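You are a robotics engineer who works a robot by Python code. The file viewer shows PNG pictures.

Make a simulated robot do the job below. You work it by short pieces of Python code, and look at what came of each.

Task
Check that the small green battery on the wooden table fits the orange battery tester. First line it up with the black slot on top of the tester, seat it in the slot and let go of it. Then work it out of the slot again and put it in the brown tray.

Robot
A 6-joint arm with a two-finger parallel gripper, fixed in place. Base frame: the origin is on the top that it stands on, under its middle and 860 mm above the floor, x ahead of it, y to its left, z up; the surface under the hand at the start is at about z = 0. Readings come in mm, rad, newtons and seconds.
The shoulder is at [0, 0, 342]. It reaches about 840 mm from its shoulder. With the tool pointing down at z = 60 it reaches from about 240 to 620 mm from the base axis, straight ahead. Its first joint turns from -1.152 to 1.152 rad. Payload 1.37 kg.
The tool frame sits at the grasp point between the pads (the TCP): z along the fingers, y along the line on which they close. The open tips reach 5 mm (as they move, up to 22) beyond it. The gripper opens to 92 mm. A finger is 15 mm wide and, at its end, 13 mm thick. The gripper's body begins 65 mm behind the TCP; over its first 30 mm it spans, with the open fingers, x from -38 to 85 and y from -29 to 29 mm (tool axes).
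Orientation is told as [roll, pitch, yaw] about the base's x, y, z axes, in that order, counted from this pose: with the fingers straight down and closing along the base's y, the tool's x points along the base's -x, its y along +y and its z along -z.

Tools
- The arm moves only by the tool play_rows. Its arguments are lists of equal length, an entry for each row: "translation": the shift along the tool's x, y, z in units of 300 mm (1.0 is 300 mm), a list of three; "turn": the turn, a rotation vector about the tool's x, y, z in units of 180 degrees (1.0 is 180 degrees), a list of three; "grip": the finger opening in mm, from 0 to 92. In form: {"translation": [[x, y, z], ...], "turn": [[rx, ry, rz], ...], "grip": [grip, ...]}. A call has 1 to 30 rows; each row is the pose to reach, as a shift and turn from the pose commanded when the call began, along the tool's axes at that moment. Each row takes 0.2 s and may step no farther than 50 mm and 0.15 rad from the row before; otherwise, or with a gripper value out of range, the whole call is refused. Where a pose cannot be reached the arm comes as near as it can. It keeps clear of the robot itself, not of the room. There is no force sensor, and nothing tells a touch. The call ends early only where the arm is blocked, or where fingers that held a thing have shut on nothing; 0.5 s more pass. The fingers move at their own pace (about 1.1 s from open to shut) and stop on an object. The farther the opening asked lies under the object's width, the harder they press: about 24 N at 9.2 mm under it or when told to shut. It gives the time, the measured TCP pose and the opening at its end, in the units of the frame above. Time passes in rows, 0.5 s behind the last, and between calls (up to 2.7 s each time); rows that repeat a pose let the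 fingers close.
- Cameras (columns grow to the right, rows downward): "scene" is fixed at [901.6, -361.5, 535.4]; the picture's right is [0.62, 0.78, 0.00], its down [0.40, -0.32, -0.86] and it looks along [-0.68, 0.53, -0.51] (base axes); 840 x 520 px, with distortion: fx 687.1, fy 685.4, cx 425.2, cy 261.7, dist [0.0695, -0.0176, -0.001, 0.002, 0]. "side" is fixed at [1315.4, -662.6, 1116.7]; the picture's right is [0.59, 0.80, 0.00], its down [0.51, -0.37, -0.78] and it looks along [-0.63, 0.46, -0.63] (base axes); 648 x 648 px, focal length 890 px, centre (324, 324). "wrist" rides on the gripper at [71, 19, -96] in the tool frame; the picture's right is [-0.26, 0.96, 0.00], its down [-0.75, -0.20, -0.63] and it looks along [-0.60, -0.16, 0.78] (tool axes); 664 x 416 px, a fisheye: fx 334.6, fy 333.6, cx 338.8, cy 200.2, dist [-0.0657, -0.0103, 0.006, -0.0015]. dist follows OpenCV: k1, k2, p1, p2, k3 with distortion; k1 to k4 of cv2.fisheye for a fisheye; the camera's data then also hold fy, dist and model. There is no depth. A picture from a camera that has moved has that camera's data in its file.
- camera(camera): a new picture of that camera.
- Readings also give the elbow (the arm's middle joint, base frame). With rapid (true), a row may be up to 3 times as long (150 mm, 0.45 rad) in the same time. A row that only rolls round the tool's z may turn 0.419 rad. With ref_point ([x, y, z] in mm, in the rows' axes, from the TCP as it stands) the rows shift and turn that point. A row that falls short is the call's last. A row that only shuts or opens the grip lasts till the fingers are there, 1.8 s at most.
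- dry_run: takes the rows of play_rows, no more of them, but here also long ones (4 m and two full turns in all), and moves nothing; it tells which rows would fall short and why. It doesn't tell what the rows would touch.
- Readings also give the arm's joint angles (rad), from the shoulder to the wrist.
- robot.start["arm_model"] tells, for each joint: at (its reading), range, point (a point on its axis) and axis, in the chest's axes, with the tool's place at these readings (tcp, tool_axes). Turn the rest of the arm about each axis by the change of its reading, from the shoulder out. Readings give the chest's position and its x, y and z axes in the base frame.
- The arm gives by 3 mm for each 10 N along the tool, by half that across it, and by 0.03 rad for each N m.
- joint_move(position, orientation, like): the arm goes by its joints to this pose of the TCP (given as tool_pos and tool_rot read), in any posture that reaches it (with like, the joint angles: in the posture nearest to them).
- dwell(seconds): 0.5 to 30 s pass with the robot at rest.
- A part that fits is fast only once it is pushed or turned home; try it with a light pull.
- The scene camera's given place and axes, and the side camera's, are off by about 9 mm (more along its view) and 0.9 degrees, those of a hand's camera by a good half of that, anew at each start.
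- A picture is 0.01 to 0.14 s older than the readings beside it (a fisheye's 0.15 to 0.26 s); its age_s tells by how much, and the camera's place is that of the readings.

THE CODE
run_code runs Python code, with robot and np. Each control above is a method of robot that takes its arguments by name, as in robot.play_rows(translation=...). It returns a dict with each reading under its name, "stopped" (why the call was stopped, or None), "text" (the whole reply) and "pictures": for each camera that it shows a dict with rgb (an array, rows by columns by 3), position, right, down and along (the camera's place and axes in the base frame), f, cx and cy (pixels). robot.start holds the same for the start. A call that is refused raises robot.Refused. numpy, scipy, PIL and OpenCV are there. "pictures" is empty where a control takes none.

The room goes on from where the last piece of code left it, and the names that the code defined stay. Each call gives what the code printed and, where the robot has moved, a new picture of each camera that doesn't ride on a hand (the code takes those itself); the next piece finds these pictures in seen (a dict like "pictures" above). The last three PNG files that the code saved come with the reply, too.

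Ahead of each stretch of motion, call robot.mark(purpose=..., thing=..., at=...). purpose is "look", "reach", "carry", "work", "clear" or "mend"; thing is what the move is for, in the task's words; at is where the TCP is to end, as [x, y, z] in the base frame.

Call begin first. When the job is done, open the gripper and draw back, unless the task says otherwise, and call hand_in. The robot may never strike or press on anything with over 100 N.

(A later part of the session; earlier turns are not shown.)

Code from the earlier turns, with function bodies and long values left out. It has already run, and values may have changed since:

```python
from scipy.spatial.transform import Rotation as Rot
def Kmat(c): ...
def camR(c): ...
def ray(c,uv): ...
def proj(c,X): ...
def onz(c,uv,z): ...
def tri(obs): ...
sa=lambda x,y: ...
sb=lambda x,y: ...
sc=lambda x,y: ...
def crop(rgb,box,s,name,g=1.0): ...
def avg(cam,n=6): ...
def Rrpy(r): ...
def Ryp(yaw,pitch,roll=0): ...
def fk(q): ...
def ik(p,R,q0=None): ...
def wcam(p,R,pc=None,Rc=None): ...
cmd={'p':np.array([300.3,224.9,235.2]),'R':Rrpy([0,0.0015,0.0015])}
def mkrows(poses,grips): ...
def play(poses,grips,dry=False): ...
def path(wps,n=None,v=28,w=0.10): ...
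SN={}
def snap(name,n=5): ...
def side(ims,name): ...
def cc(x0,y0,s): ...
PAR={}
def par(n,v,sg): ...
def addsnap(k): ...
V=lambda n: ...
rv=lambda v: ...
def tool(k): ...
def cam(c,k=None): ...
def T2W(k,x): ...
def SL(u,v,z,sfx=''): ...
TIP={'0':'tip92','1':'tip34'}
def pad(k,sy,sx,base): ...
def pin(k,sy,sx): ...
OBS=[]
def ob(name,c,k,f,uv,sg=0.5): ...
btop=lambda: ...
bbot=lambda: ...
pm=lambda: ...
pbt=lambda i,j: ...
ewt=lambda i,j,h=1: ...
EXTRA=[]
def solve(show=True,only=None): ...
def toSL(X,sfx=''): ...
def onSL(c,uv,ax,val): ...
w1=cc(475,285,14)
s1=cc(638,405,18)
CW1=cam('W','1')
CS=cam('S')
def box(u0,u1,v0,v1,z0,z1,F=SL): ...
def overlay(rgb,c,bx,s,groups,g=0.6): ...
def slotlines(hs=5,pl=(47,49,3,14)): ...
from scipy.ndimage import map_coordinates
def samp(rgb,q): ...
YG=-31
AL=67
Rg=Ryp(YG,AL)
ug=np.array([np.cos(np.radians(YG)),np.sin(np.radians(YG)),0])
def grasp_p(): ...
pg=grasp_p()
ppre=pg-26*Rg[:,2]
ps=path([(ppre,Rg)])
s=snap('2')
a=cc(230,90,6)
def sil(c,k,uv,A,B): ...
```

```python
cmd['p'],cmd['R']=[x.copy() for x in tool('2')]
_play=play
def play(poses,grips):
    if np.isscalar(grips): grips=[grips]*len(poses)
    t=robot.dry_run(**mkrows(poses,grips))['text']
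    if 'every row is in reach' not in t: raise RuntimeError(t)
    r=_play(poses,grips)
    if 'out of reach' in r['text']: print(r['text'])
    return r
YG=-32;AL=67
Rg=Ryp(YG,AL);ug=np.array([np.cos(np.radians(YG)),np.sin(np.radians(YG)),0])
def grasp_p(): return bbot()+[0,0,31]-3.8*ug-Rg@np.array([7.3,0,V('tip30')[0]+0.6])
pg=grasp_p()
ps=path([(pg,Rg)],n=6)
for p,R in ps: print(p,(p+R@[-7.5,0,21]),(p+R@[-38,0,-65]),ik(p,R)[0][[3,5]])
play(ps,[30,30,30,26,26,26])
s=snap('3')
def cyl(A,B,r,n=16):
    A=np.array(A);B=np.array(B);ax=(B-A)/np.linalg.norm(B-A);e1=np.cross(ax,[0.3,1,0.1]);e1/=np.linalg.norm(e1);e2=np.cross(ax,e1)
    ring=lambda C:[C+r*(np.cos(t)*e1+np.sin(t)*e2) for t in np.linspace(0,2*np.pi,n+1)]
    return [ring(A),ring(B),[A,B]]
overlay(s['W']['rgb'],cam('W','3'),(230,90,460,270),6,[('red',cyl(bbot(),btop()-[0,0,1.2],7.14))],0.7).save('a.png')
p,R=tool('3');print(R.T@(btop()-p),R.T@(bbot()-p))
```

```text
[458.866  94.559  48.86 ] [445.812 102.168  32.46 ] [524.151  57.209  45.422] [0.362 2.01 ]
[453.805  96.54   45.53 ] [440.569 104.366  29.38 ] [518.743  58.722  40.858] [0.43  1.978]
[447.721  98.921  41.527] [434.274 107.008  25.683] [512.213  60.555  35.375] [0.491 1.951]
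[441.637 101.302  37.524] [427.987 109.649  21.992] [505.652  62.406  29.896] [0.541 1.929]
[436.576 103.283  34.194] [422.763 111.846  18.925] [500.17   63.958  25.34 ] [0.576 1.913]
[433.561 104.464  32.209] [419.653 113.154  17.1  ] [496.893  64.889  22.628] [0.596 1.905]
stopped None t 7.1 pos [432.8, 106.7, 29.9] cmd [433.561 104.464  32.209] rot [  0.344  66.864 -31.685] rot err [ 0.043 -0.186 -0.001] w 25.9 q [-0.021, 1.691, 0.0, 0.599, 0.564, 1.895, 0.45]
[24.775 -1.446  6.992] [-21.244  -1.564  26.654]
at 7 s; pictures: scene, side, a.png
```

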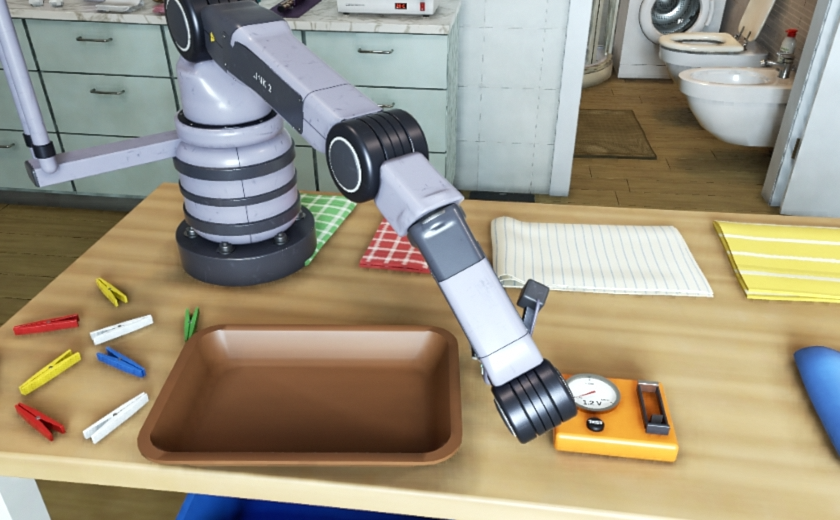

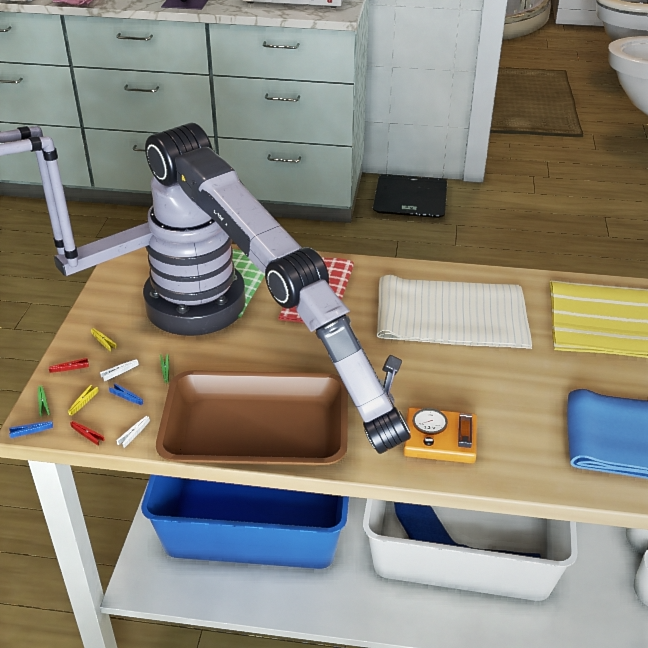

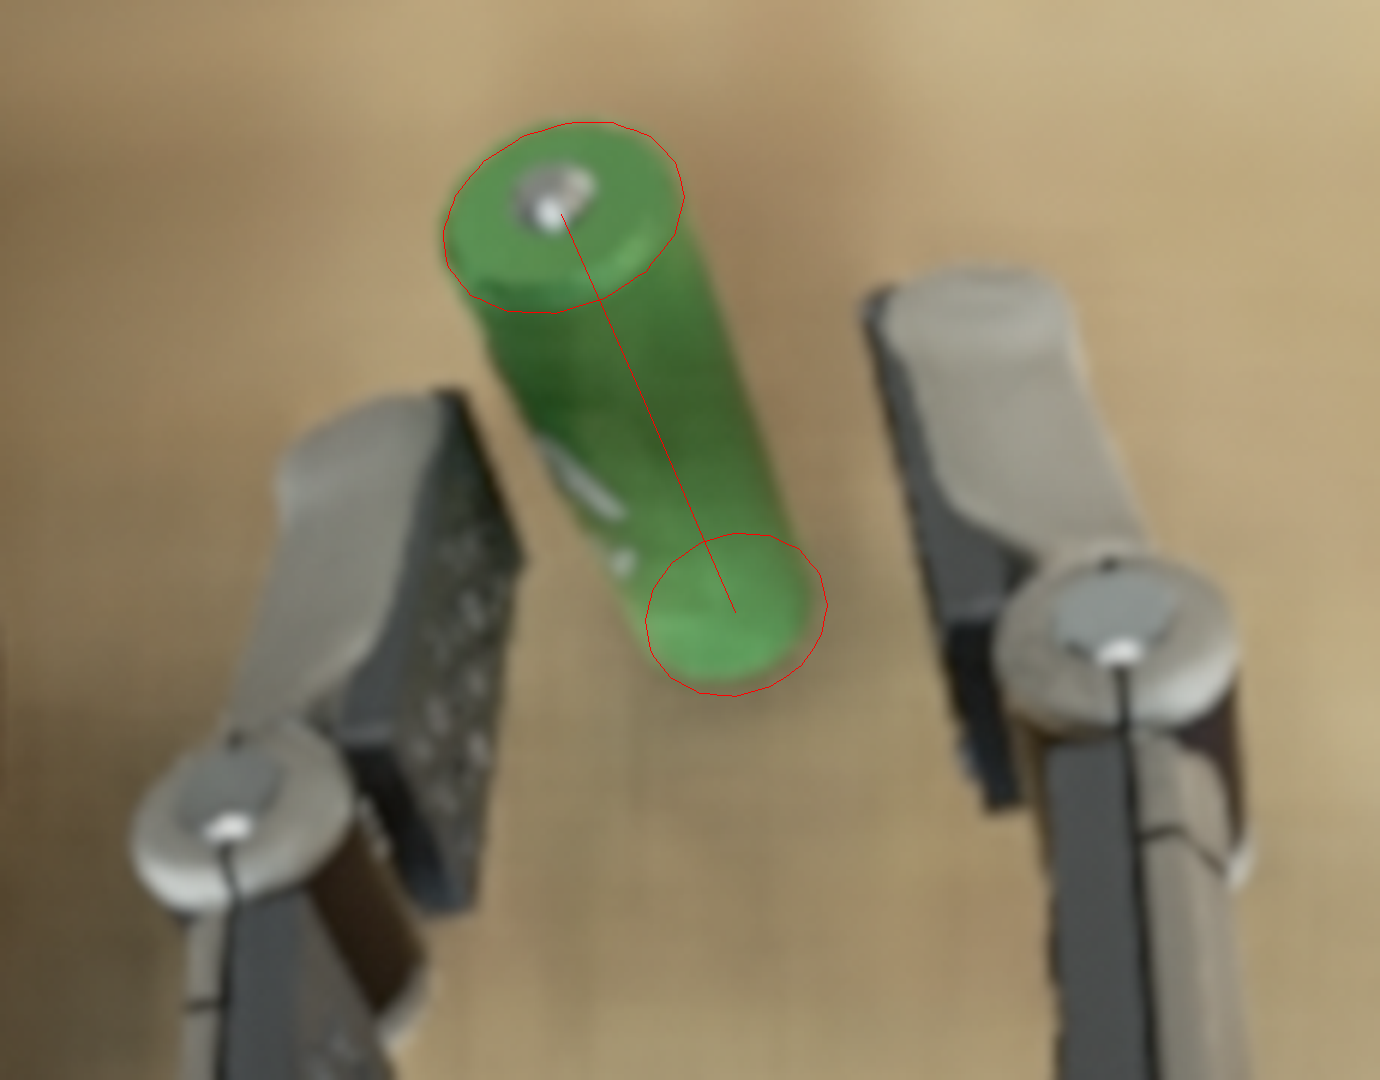

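```python
addsnap('3');TIP['3']='tip26';par('tip26',21,3)
EXTRA.append(lambda:(V('tip26')-V('tip30')-0.35)/0.2)
a=cc(230,90,6)
for f,u in [(pad('3',-1,1,0),(466,390)),(pad('3',-1,-1,0),(527,560)),(pad('3',-1,-1,1),(472,910)),(pad('3',-1,1,1),(390,742)),(pad('3',1,1,0),(860,298)),(pad('3',1,1,1),(942,622)),(pad('3',1,-1,1),(986,813)),(pin('3',-1,1),(230,797)),(pin('3',1,1),(1115,615))]: ob('f','W','3',f,a(*u),1.3)
ob('btop','W','3',btop,a(554,194),0.5)
for u in [(505,385),(615,592),(705,275),(785,500)]: EXTRA.append(sil('W','3',a(*u),btop,bbot))
ob('bbot','W','3',bbot,a(723,606),1.0)
solve()
p,R=tool('3');print(p,R.T@(btop()-p),R.T@(bbot()-p))
c_=p+R@[7.3,0,V('tip26')[0]+0.5]-bbot();print('corner beyond axis',-c_@ug,'height',c_[2])
```

```text
cost 60.72284651876198 180
Sp [-5.473  7.218 -2.77 ] +- [3.18  2.875 3.471]
Sr [-0.004 -0.002  0.007] +- [0.004 0.004 0.003]
Dp [ 0.597 -0.717 -1.628] +- [5.996 5.911 6.457]
Dr [ 0.002  0.003 -0.01 ] +- [0.004 0.004 0.003]
Wp [-1.058 -4.307  0.127] +- [0.428 0.256 0.817]
Wr [ 0.001 -0.004 -0.006] +- [0.002 0.003 0.002]
tip92 [2.492] +- [0.713]
tip34 [19.49] +- [0.709]
hw [7.175] +- [0.116]
plen [35.5] +- [0.327]
pin [ 8.673 10.226 39.561] +- [0.397 0.22  0.481]
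goff [1.466] +- [0.146]
bat [417.979 113.943] +- [0.601 0.367]
batz [0.183] +- [0.756]
batL [49.833] +- [0.577]
so [589.677 187.133  25.599] +- [0.827 0.495 0.816]
syaw [-0.783] +- [0.004]
pb [ 5.866 10.584 10.371] +- [0.318 0.18  0.362]
ew [60.004  2.982 10.607  9.97 ] +- [0.432 0.385 0.168 0.432]
sw [6.626 2.465 3.393] +- [2.305 4.495 1.16 ]
plusmark [-13.406] +- [0.296]
dial [555.556 137.286  27.372] +- [0.925 0.692 0.931]
btn [589. 106.  25.] +- [20. 20. 20.]
tip30 [19.814] +- [0.711]
batr [7.081] +- [0.094]
tip26 [20.084] +- [0.718]
res f W 0 [509.786 207.786] [-3.245  0.952]
[433.009 106.826  29.833] [25.054 -1.871  7.258] [-20.771  -2.017  26.836]
corner beyond axis 5.278348595292426 height 28.27664801839452
at 7 s; pictures: none, as the robot has not moved
```

```python
cmd['p']=p.copy();cmd['R']=R.copy()
pt=p+R@[0,-1.9,0]+1.2*ug+[0,0,2.0]
play([((p+pt)/2,R),(pt,R),(pt,R),(pt,R)],[26,21,21,0])
s=snap('4')
overlay(s['W']['rgb'],cam('W','4'),(230,90,460,270),6,[('red',cyl(bbot(),btop()-[0,0,1.2],7.1))],0.7).save('a.png')
p,R=tool('4');print(R.T@(btop()-p),R.T@(bbot()-p))
```

```text
stopped None t 8.4 pos [432.5, 106.6, 31.8] cmd [433.02  104.579  31.828] rot [  0.344  66.864 -31.685] rot err [-0.029  0.016  0.005] w 14.3 q [-0.017, 1.679, 0.0, 0.618, 0.559, 1.89, 0.443]
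[23.122 -1.425  7.744] [-22.704  -1.542  27.324]
at 8 s; pictures: scene, side, a.png
```

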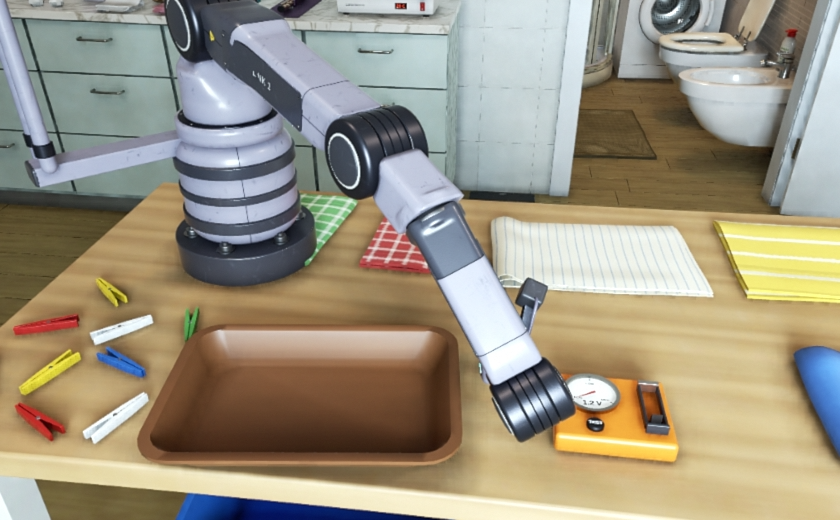

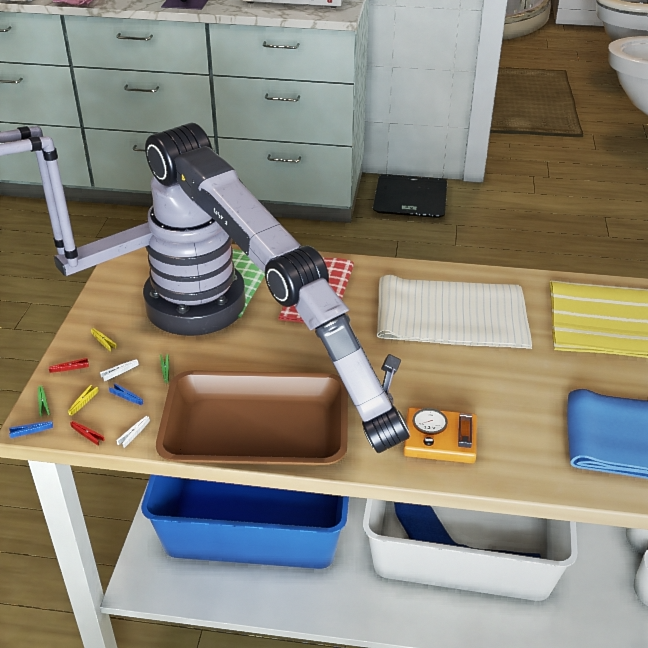

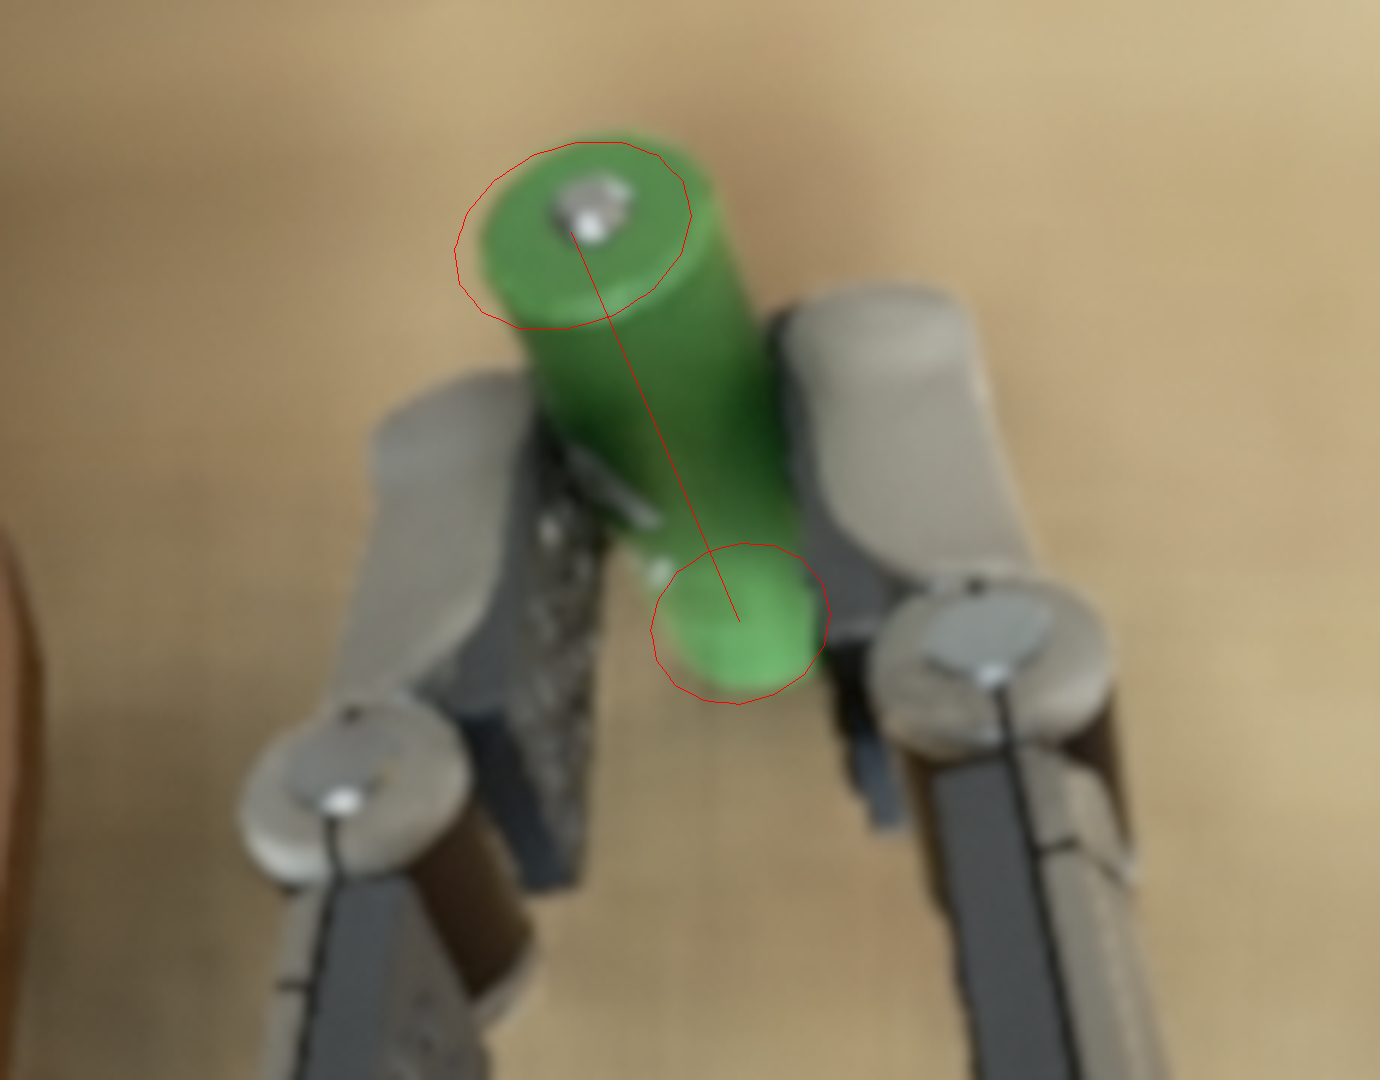

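```python
bP=np.array([23.1,0,7.7]);bM=np.array([-22.7,0,27.3])
SY=np.degrees(V('syaw')[0])
def slotpose(uP,zP,tilt=0,v=0):
    # plus tip at (uP,v,zP) in slot frame; tilt>0: minus end lower
    ax=bM-bP;beta=np.degrees(np.arctan2(ax[2],-ax[0]))
    R=Ryp(SY,-beta+tilt);return SL(uP,v,zP)-R@bP,R
ph,Rh=slotpose(0.5,28,0)
cmd['p']=(cmd['p']+p)/2
ps=path([((441,108,68),Ryp(-33,57)),((540,146,96),Ryp(-41,8)),(ph,Rh)])
for p_,R_ in ps: print(p_,p_+R_@bP,p_+R_@bM,ik(p_,R_)[0][[3,5]])
robot.mark(purpose='carry',thing='small green battery',at=slotpose(0.3,10)[0].round(1).tolist())
play(ps,0)
s=snap('5')
def slotlines(sfx=''):
    pb=V('pb');ew=V('ew');F=lambda u,v,z:SL(u,v,z,sfx)
    return [('red',box(-pb[0],0,-pb[1],pb[1],0,pb[2],F)+box(ew[0],ew[0]+ew[1],-ew[2],ew[2],0,ew[3],F)),('cyan',[[F(0,v,7),F(58,v,7)] for v in(-10.8,-8,8,10.8)]),('blue',[[F(47.5,-5.2,1),F(47.5,-5.2,8),F(52.5,-5.2,16.3),F(52.5,5.2,16.3),F(47.5,5.2,8),F(47.5,5.2,1)],[F(-17,0,0),F(-10,0,0)],[F(V('plusmark')[0],-3,0),F(V('plusmark')[0],3,0)]])]
def show(k,held=True):
    s=SN[k];G=slotlines()+([('yellow',cyl(T2W(k,bM),T2W(k,bP+(bM-bP)*0.024),7.1))] if held else [])
    side([crop(s['W']['rgb'],(270,85,410,250),5,None,0.7),overlay(s['W']['rgb'],cam('W',k),(270,85,410,250),5,G,0.7)],'a.png')
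    side([crop(s['S']['rgb'],(610,345,700,445),8,None,0.8),overlay(s['S']['rgb'],cam('S'),(610,345,700,445),8,G,0.8)],'b.png')
show('5')
```

```text
[434.029 105.918  40.137] [419.829 114.803  57.809] [421.264 114.043   8.018] [0.697 1.838]
[435.996 106.477  51.849] [421.175 115.86   68.737] [424.509 113.843  19.072] [0.793 1.771]
[438.872 107.345  63.764] [423.33  117.335  79.625] [428.999 113.729  30.262] [0.88  1.701]
[443.006 108.632  70.016] [426.702 119.317  84.609] [435.05  113.815  35.805] [0.942 1.627]
[448.876 110.599  74.662] [431.828 122.047  87.747] [443.108 114.379  39.833] [0.993 1.549]
[456.624 113.343  79.205] [438.904 125.594  90.555] [453.268 115.528  43.927] [1.036 1.469]
[466.187 116.858  83.446] [447.913 129.914  92.852] [465.402 117.267  47.953] [1.069 1.387]
[477.329 121.064  87.219] [458.655 134.889  94.503] [479.205 119.536  51.797] [1.093 1.305]
[489.667 125.82   90.396] [470.77  140.333  95.417] [494.221 122.22   55.369] [1.109 1.224]
[502.697 130.93   92.889] [483.764 146.008  95.553] [509.874 125.165  58.599] [1.116 1.145]
[515.848 136.167  94.652] [497.056 151.649  94.917] [525.528 128.194  61.436] [1.118 1.07 ]
[528.528 141.292  95.678] [510.036 156.99   93.555] [540.539 131.123  63.852] [1.115 1.   ]
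[540.183 146.076  96.   ] [522.118 161.785  91.552] [554.314 133.786  65.836] [1.111 0.938]
[550.966 150.607  94.97 ] [533.453 166.159  88.314] [566.982 136.332  66.681] [1.102 0.885]
[561.22  155.03   92.318] [544.374 170.307  83.615] [578.863 138.948  66.038] [1.087 0.842]
[570.789 159.248  88.588] [554.683 174.154  78.036] [589.797 141.565  64.369] [1.065 0.812]
[579.518 163.164  84.298] [564.179 177.634  72.123] [599.635 144.103  62.105] [1.038 0.795]
[587.252 166.683  79.912] [572.66  180.689  66.356] [608.238 146.475  59.619] [1.007 0.789]
[593.837 169.711  75.826] [579.925 183.264  61.14 ] [615.477 148.586  57.223] [0.975 0.791]
[599.118 172.159  72.36 ] [585.78  185.311  56.803] [621.224 150.342  55.157] [0.944 0.799]
[602.94  173.94   69.766] [590.031 186.781  53.599] [625.35  151.647  53.599] [0.919 0.807]
stopped None t 13.1 pos [603.2, 172.4, 69.0] cmd [602.94  173.94   69.766] rot [ -0.229 -23.319 -44.92 ] rot err [-0.256  0.042 -0.161] w 14.3 q [-0.391, 1.326, 0.0, 0.918, -0.529, 0.81, 1.527]
at 13 s; pictures: scene, side, a.png, b.png
```

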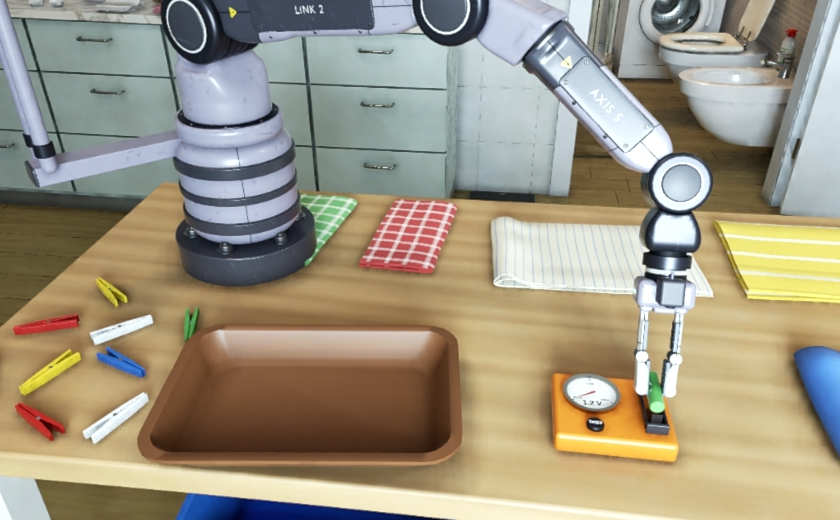

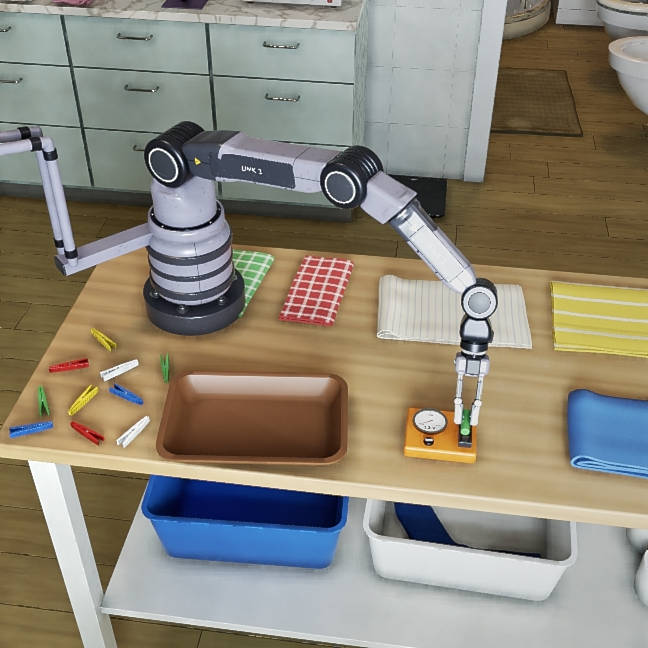

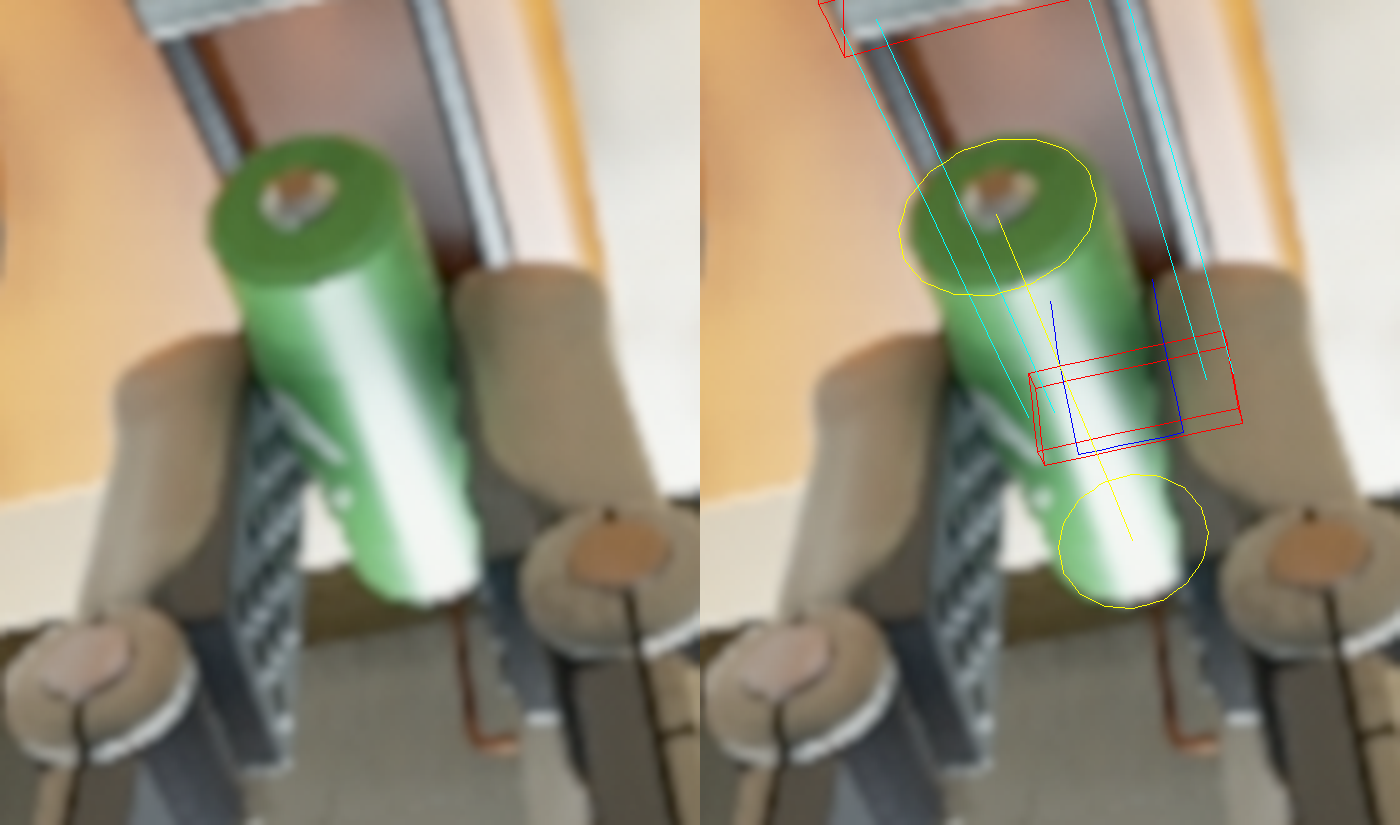

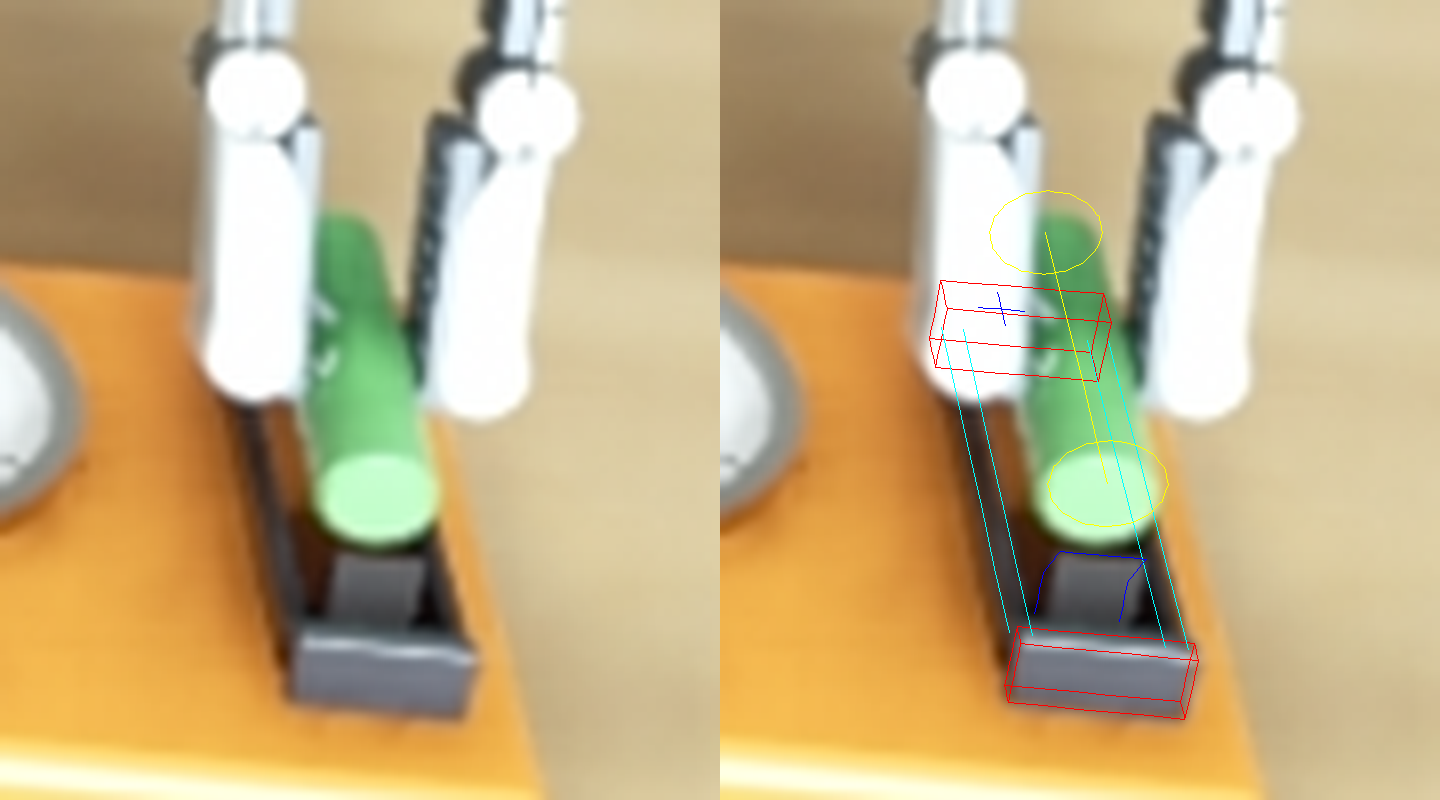

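```python
s=SN['5']
crop(s['W']['rgb'],(265,20,395,150),8,'a.png',1.0)
side([crop(s['D']['rgb'],(448,392,488,452),16,None,1.0),crop(s['S']['rgb'],(630,365,685,425),16,None,1.6)],'b.png')
crop(s['W']['rgb'],(0,0,664,416),2,'c.png',1.0)
```

```text
at 13 s; pictures: a.png, b.png, c.png
```

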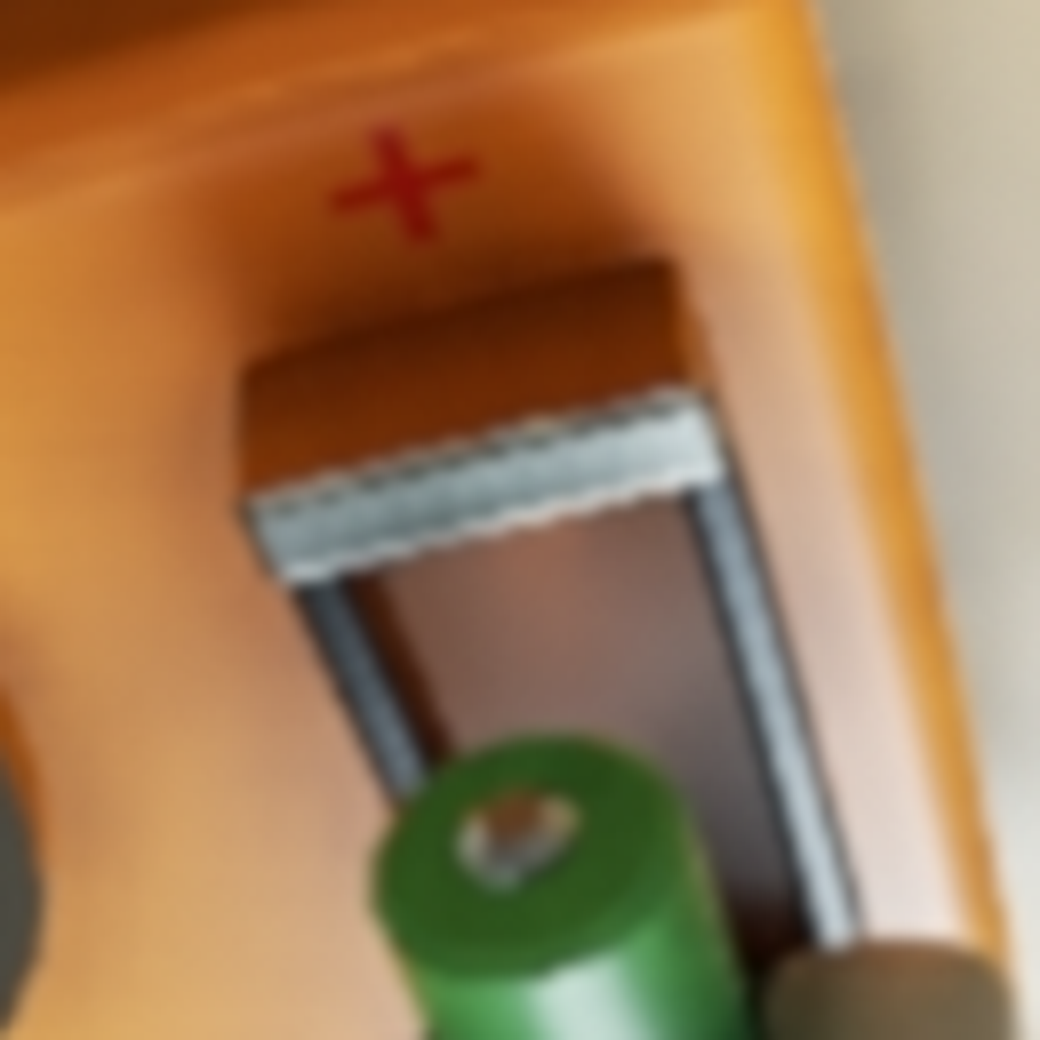

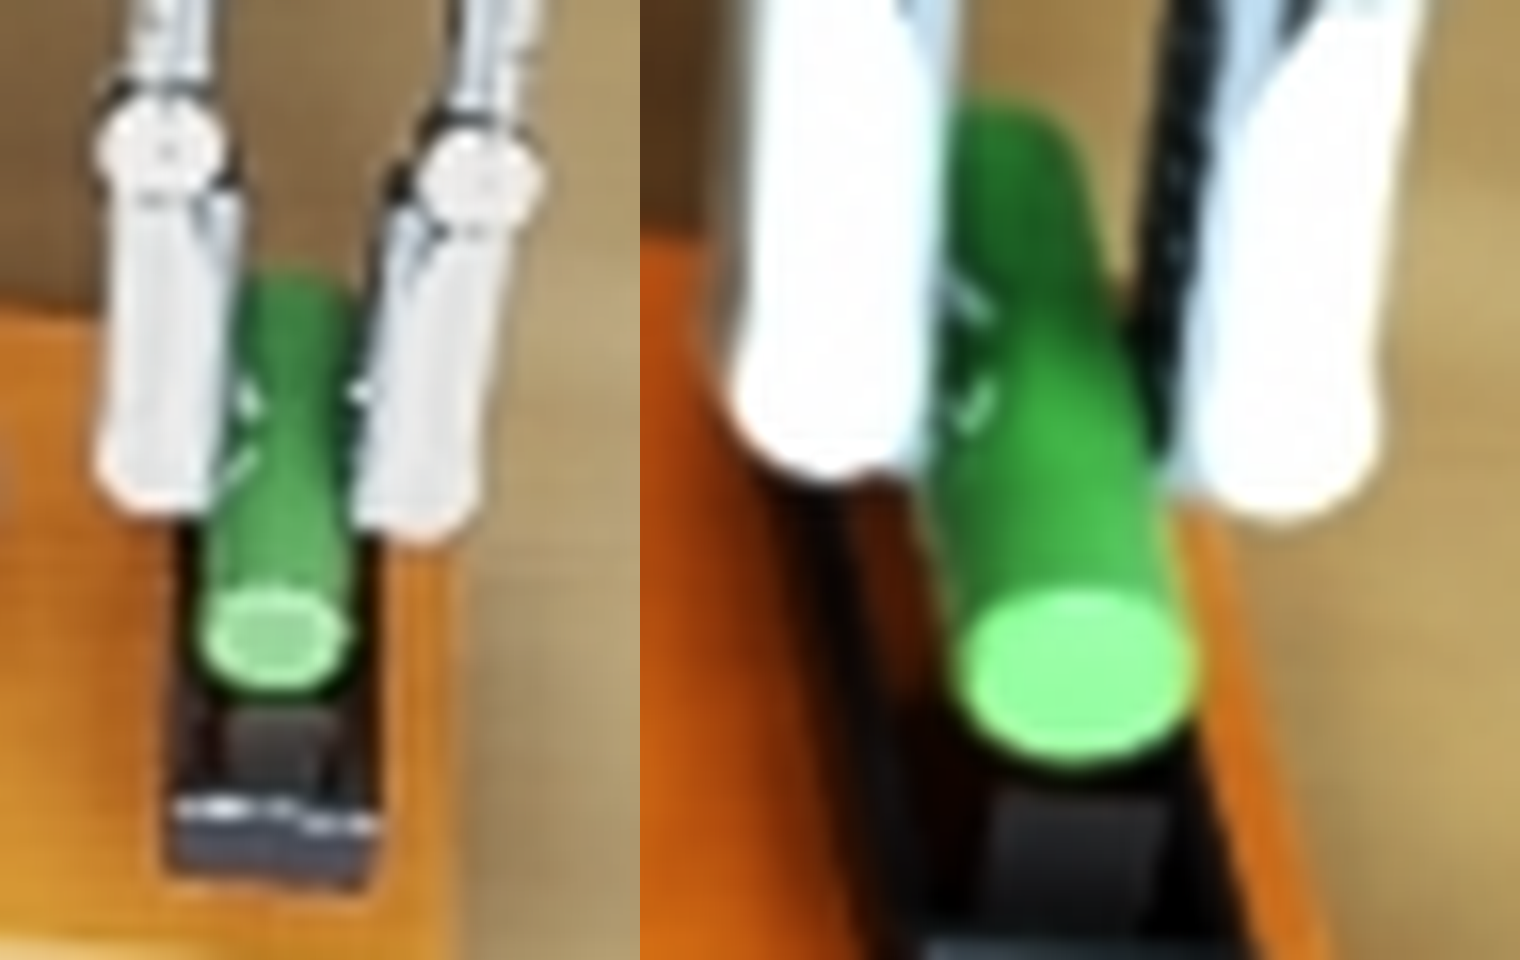

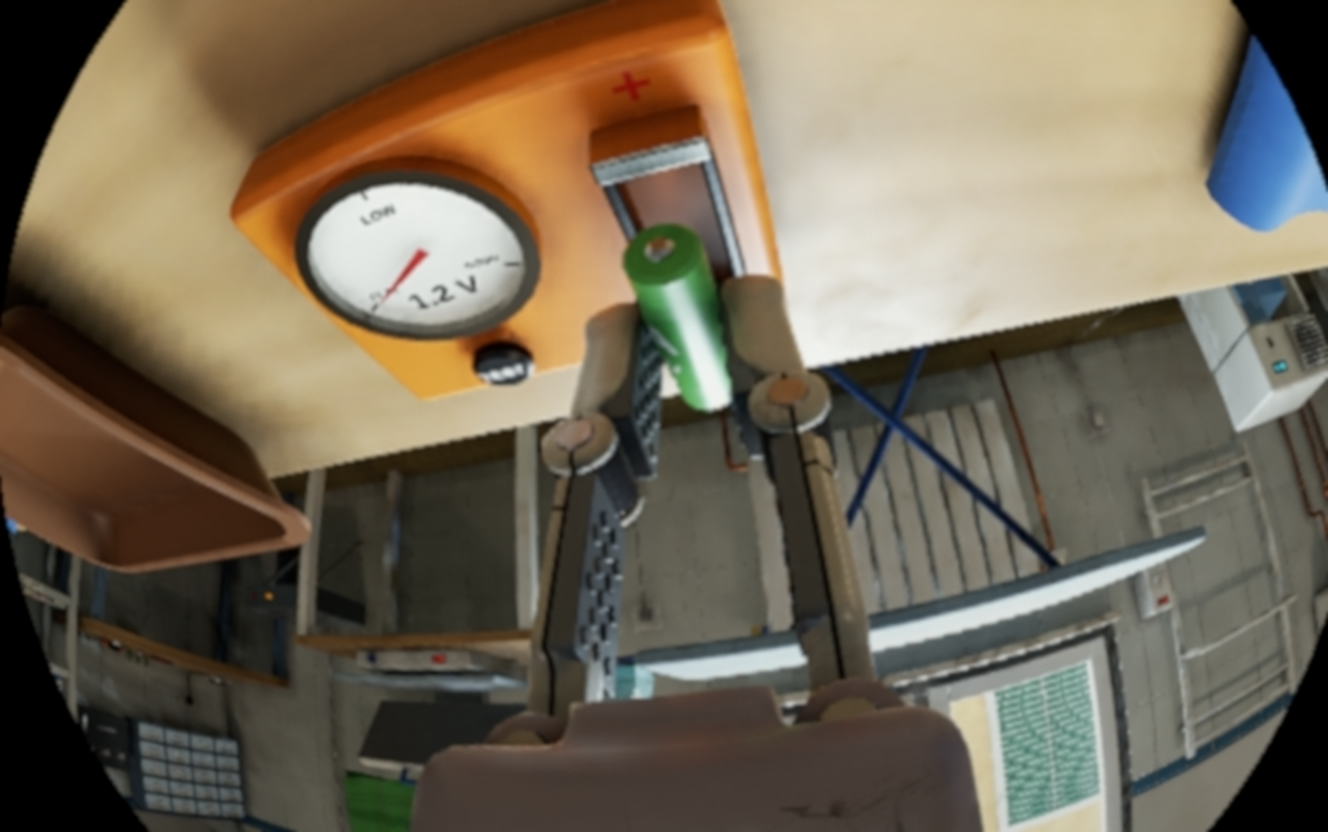

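```python
def addsnap(k): par('tp'+k,[0,0,0],0.6);par('tr'+k,[0,0,0],0.002)
addsnap('5');TIP['5']='tip14';par('tip14',21,1.5)
for k in '0123': PAR['tp'+k][2][:]=0.6;PAR['tr'+k][2][:]=0.002
EXTRA.append(lambda:(V('tip14')-V('tip26')-0.6)/0.3)
par('hP',[23.3,0,7.7],[1.0,0.4,1.0]);par('hA',[np.radians(23.1),0],[0.02,0.006]);par('nub',1.2,0.4)
def hax(): b,y=V('hA');return np.array([-np.cos(b),y,np.sin(b)])
hb=lambda k,t:(lambda:T2W(k,V('hP')+hax()*(V('batL')[0] if t=='M' else V('nub')[0] if t=='F' else 0)))
def ring(c,k,uv,C,B,sg=0.25):
    def f():
        o,d=ray(cam(c,k),uv);c_=C();ax=B()-c_;X=o+d*((c_-o)@ax)/(d@ax);return (np.linalg.norm(X-c_)-V('batr')[0]+0.2)/sg
    return f
def online(c,k,uv,A,B,sg=0.2):
    def f():
        o,d=ray(cam(c,k),uv);a_=A();n=np.cross(d,B()-a_);return n@(a_-o)/np.linalg.norm(n)/sg
    return f
def wall(j,outer,top=1,sfx=''): return [(lambda u=u:SL(u,j*(V('sw')[0]+outer*V('sw')[1]),top*V('sw')[2],sfx)) for u in(0,50)]
OBS[:]=[o for o in OBS if o[0]!='sw']
a=cc(265,20,8)
ob('plus','W','5',pm,a(405,184),0.3)
for f,u in [(pbt(1,-1),(241,503)),(pbt(1,1),(706,388)),(pbt(0,1),(732,470)),(pbt(0,-1),(281,588)),(lambda:SL(-V('pb')[0],-V('pb')[1],0),(238,372)),(lambda:SL(-V('pb')[0],V('pb')[1],0),(675,256))]: ob('slot','W','5',f,a(*u),0.7)
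ob('hP','W','5',hb('5','P'),a(514,828),0.6)
for u in [(368,885),(545,731),(440,765),(660,768)]: EXTRA.append(ring('W','5',a(*u),hb('5','F'),hb('5','M')))
for u in [(410,995),(722,910)]: EXTRA.append(sil('W','5',a(*u),hb('5','P'),hb('5','M')))
for u,w_ in [((303,615),wall(-1,1)),((385,785),wall(-1,1)),((362,600),wall(-1,0)),((425,745),wall(-1,0)),((690,520),wall(1,0)),((800,915),wall(1,0)),((750,515),wall(1,1)),((860,900),wall(1,1)),((385,595),wall(-1,0,0)),((448,730),wall(-1,0,0))]: EXTRA.append(online('W','5',a(*u),*w_))
# wall edges from the profile in picture 1 (old calibration -> pixels)
_so=np.array([589.342,187.686,23.364]);_a=-0.782
for v,w_ in [(-10.9,wall(-1,1,0)),(-4.4,wall(-1,0)),(8.4,wall(1,0,0)),(13.0,wall(1,0)),(15.6,wall(1,1))]:
    X_=_so+[23*np.cos(_a)-v*np.sin(_a),23*np.sin(_a)+v*np.cos(_a),0];EXTRA.append(online('W','1',proj(CW1,X_)[0],*w_,sg=0.25))
ob('dial','W','5',lambda:V('dial'),sc(421,256),1.0)
a=cc(270,85,5)
ob('f','W','5',pin('5',-1,1),a(79,663),1.3);ob('f','W','5',pin('5',1,1),a(620,553),1.3)
EXTRA.append(sil('W','5',a(350,560),hb('5','P'),hb('5','M')));EXTRA.append(ring('W','5',a(415,604),hb('5','M'),hb('5','P')))
a=cc(630,365,16);ob('hM','S','5',hb('5','M'),a(435,676),0.2)
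for u in [(462,240),(530,540),(300,570)]: EXTRA.append(sil('S','5',a(*u),hb('5','P'),hb('5','M')))
EXTRA.append(ring('S','5',a(350,102),hb('5','F'),hb('5','M'),0.6))
a=cc(610,345,8);ob('f','S','5',pin('5',-1,-1),a(258,94),0.5);ob('f','S','5',pin('5',1,-1),a(530,116),0.5)
a=cc(448,392,16);ob('hM','D','5',hb('5','M'),a(274,637),0.25);ob('f','D','5',pin('5',-1,-1),a(161,151),0.4);ob('f','D','5',pin('5',1,-1),a(482,182),0.4)
# ramp top centre, seen in the same pictures
par('ramp',[52.7,16.3],3);rt=lambda:SL(V('ramp')[0],0,V('ramp')[1])
ob('ramp','D','5',rt,a(280,706),0.4);ob('ramp','S','0',rt,s1(355,176),0.3);ob('ramp','W','1',rt,w1(470,420),0.6)
solve()
print('plus',toSL(hb('5','P')()),'minus',toSL(hb('5','M')()),'corner',toSL(pad('5',1,1,0)()),toSL(pad('5',-1,1,0)()),V('tp5'),V('tr5'))
```

```text
cost 79.12974345666564 246
Sp [-4.794  8.205 -2.616] +- [2.624 2.774 3.017]
Sr [-0.004 -0.002  0.009] +- [0.003 0.003 0.003]
Dp [-0.676 -0.476 -1.043] +- [5.332 5.688 6.075]
Dr [ 0.003  0.001 -0.009] +- [0.004 0.004 0.003]
Wp [-1.37  -4.87   0.625] +- [0.37  0.263 0.611]
Wr [-0.001 -0.001 -0.01 ] +- [0.002 0.003 0.002]
tip92 [3.068] +- [0.553]
tip34 [19.942] +- [0.564]
hw [7.164] +- [0.114]
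plen [35.455] +- [0.324]
pin [ 8.895  9.867 39.776] +- [0.355 0.174 0.433]
goff [1.41] +- [0.139]
bat [417.648 114.496] +- [0.525 0.4  ]
batz [-0.295] +- [0.693]
batL [49.912] +- [0.397]
so [589.157 188.223  25.024] +- [0.499 0.479 0.655]
syaw [-0.783] +- [0.003]
pb [ 5.652 10.719 10.334] +- [0.229 0.103 0.251]
ew [60.054  2.937 10.64   9.797] +- [0.405 0.382 0.166 0.381]
sw [8.237 2.879 7.014] +- [0.092 0.14  0.354]
plusmark [-13.614] +- [0.235]
dial [555.616 138.317  26.636] +- [0.624 0.588 0.734]
btn [589. 106.  25.] +- [20. 20. 20.]
tip30 [20.27] +- [0.56]
batr [7.15] +- [0.075]
tip26 [20.545] +- [0.559]
tip14 [21.161] +- [0.569]
hP [23.413  0.355  8.997] +- [0.316 0.157 0.613]
hA [ 0.399 -0.011] +- [0.008 0.005]
nub [1.301] +- [0.261]
ramp [52.958 16.066] +- [0.378 0.43 ]
res f W 0 [509.786 207.786] [-2.92   0.739]
res dial W 5 [210.25 127.75] [-2.098  0.141]
plus [ 3.477 -1.458 26.046] minus [53.386 -2.133 26.452] corner [23.234  6.675 21.265] [ 23.189 -10.446  21.34 ] [-0.118 -0.552 -0.405] [-0.     0.001 -0.   ]
at 13 s; pictures: none, as the robot has not moved
```

```python
bP=V('hP').copy();bM=bP+hax()*V('batL')[0]
SY=np.degrees(V('syaw')[0])+0.4
def corr(k):
    p,R=tool(k);s=SN[k];return s['cp']-p, s['cR']@R.T
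def C(pose): return (pose[0]+dp,dR@pose[1])
dp,dR=corr('5');print(dp,np.degrees(Rot.from_matrix(dR).as_rotvec()))
ps=path([C(slotpose(-1.0,24,2)),C(slotpose(-1.8,20.5,6))],n=5)
play(ps,0)
s=snap('6')
addsnap('6');PAR['tp6'][0]=V('tp5').copy();PAR['tr6'][0]=V('tr5').copy()
def slotlines(sfx=''):
    pb=V('pb');ew=V('ew');sw=V('sw');F=lambda u,v,z:SL(u,v,z,sfx)
    return [('red',box(-pb[0],0,-pb[1],pb[1],0,pb[2],F)+box(ew[0],ew[0]+ew[1],-ew[2],ew[2],0,ew[3],F)),('cyan',[[F(0,v,sw[2]),F(58,v,sw[2])] for v in(-sw[0]-sw[1],-sw[0],sw[0],sw[0]+sw[1])]),('blue',[[F(47.5,-5.2,1),F(47.5,-5.2,8),F(52.9,-5.2,16.1),F(52.9,5.2,16.1),F(47.5,5.2,8),F(47.5,5.2,1)],[F(-17,0,0),F(-10,0,0)],[F(V('plusmark')[0],-3,0),F(V('plusmark')[0],3,0)]])]
def show(k,held=True,sfx='',extra=[]):
    s=SN[k];G=slotlines(sfx)+([('yellow',cyl(T2W(k,bM),T2W(k,bP+(bM-bP)*0.026),7.1))] if held else [])+extra
    side([crop(s['W']['rgb'],(275,45,400,215),6,None,0.8),overlay(s['W']['rgb'],cam('W',k),(275,45,400,215),6,G,0.8)],'a.png')
    side([crop(s['S']['rgb'],(625,355,685,440),12,None,1.0),overlay(s['S']['rgb'],cam('S'),(625,355,685,440),12,G,1.0)],'b.png')
    if held: print('plus',toSL(T2W(k,bP),sfx),'minus',toSL(T2W(k,bM),sfx),'corner',toSL(T2W(k,[7.2,0,V('tip14')[0]]),sfx))
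show('6')
```

```text
[-0.142  2.092  1.171] [ 0.271 -0.085  0.168]
stopped None t 14.4 pos [599.9, 175.3, 61.7] cmd [601.624 177.459  62.088] rot [  0.229 -16.73  -44.748] rot err [-0.04   0.007 -0.382] w 14.3 q [-0.365, 1.349, 0.0, 0.866, -0.36, 0.833, 1.374]
plus [-2.802 -1.714 20.923] minus [46.826 -2.089 15.595] corner [16.225 -1.988 13.934]
at 14 s; pictures: scene, side, a.png, b.png
```

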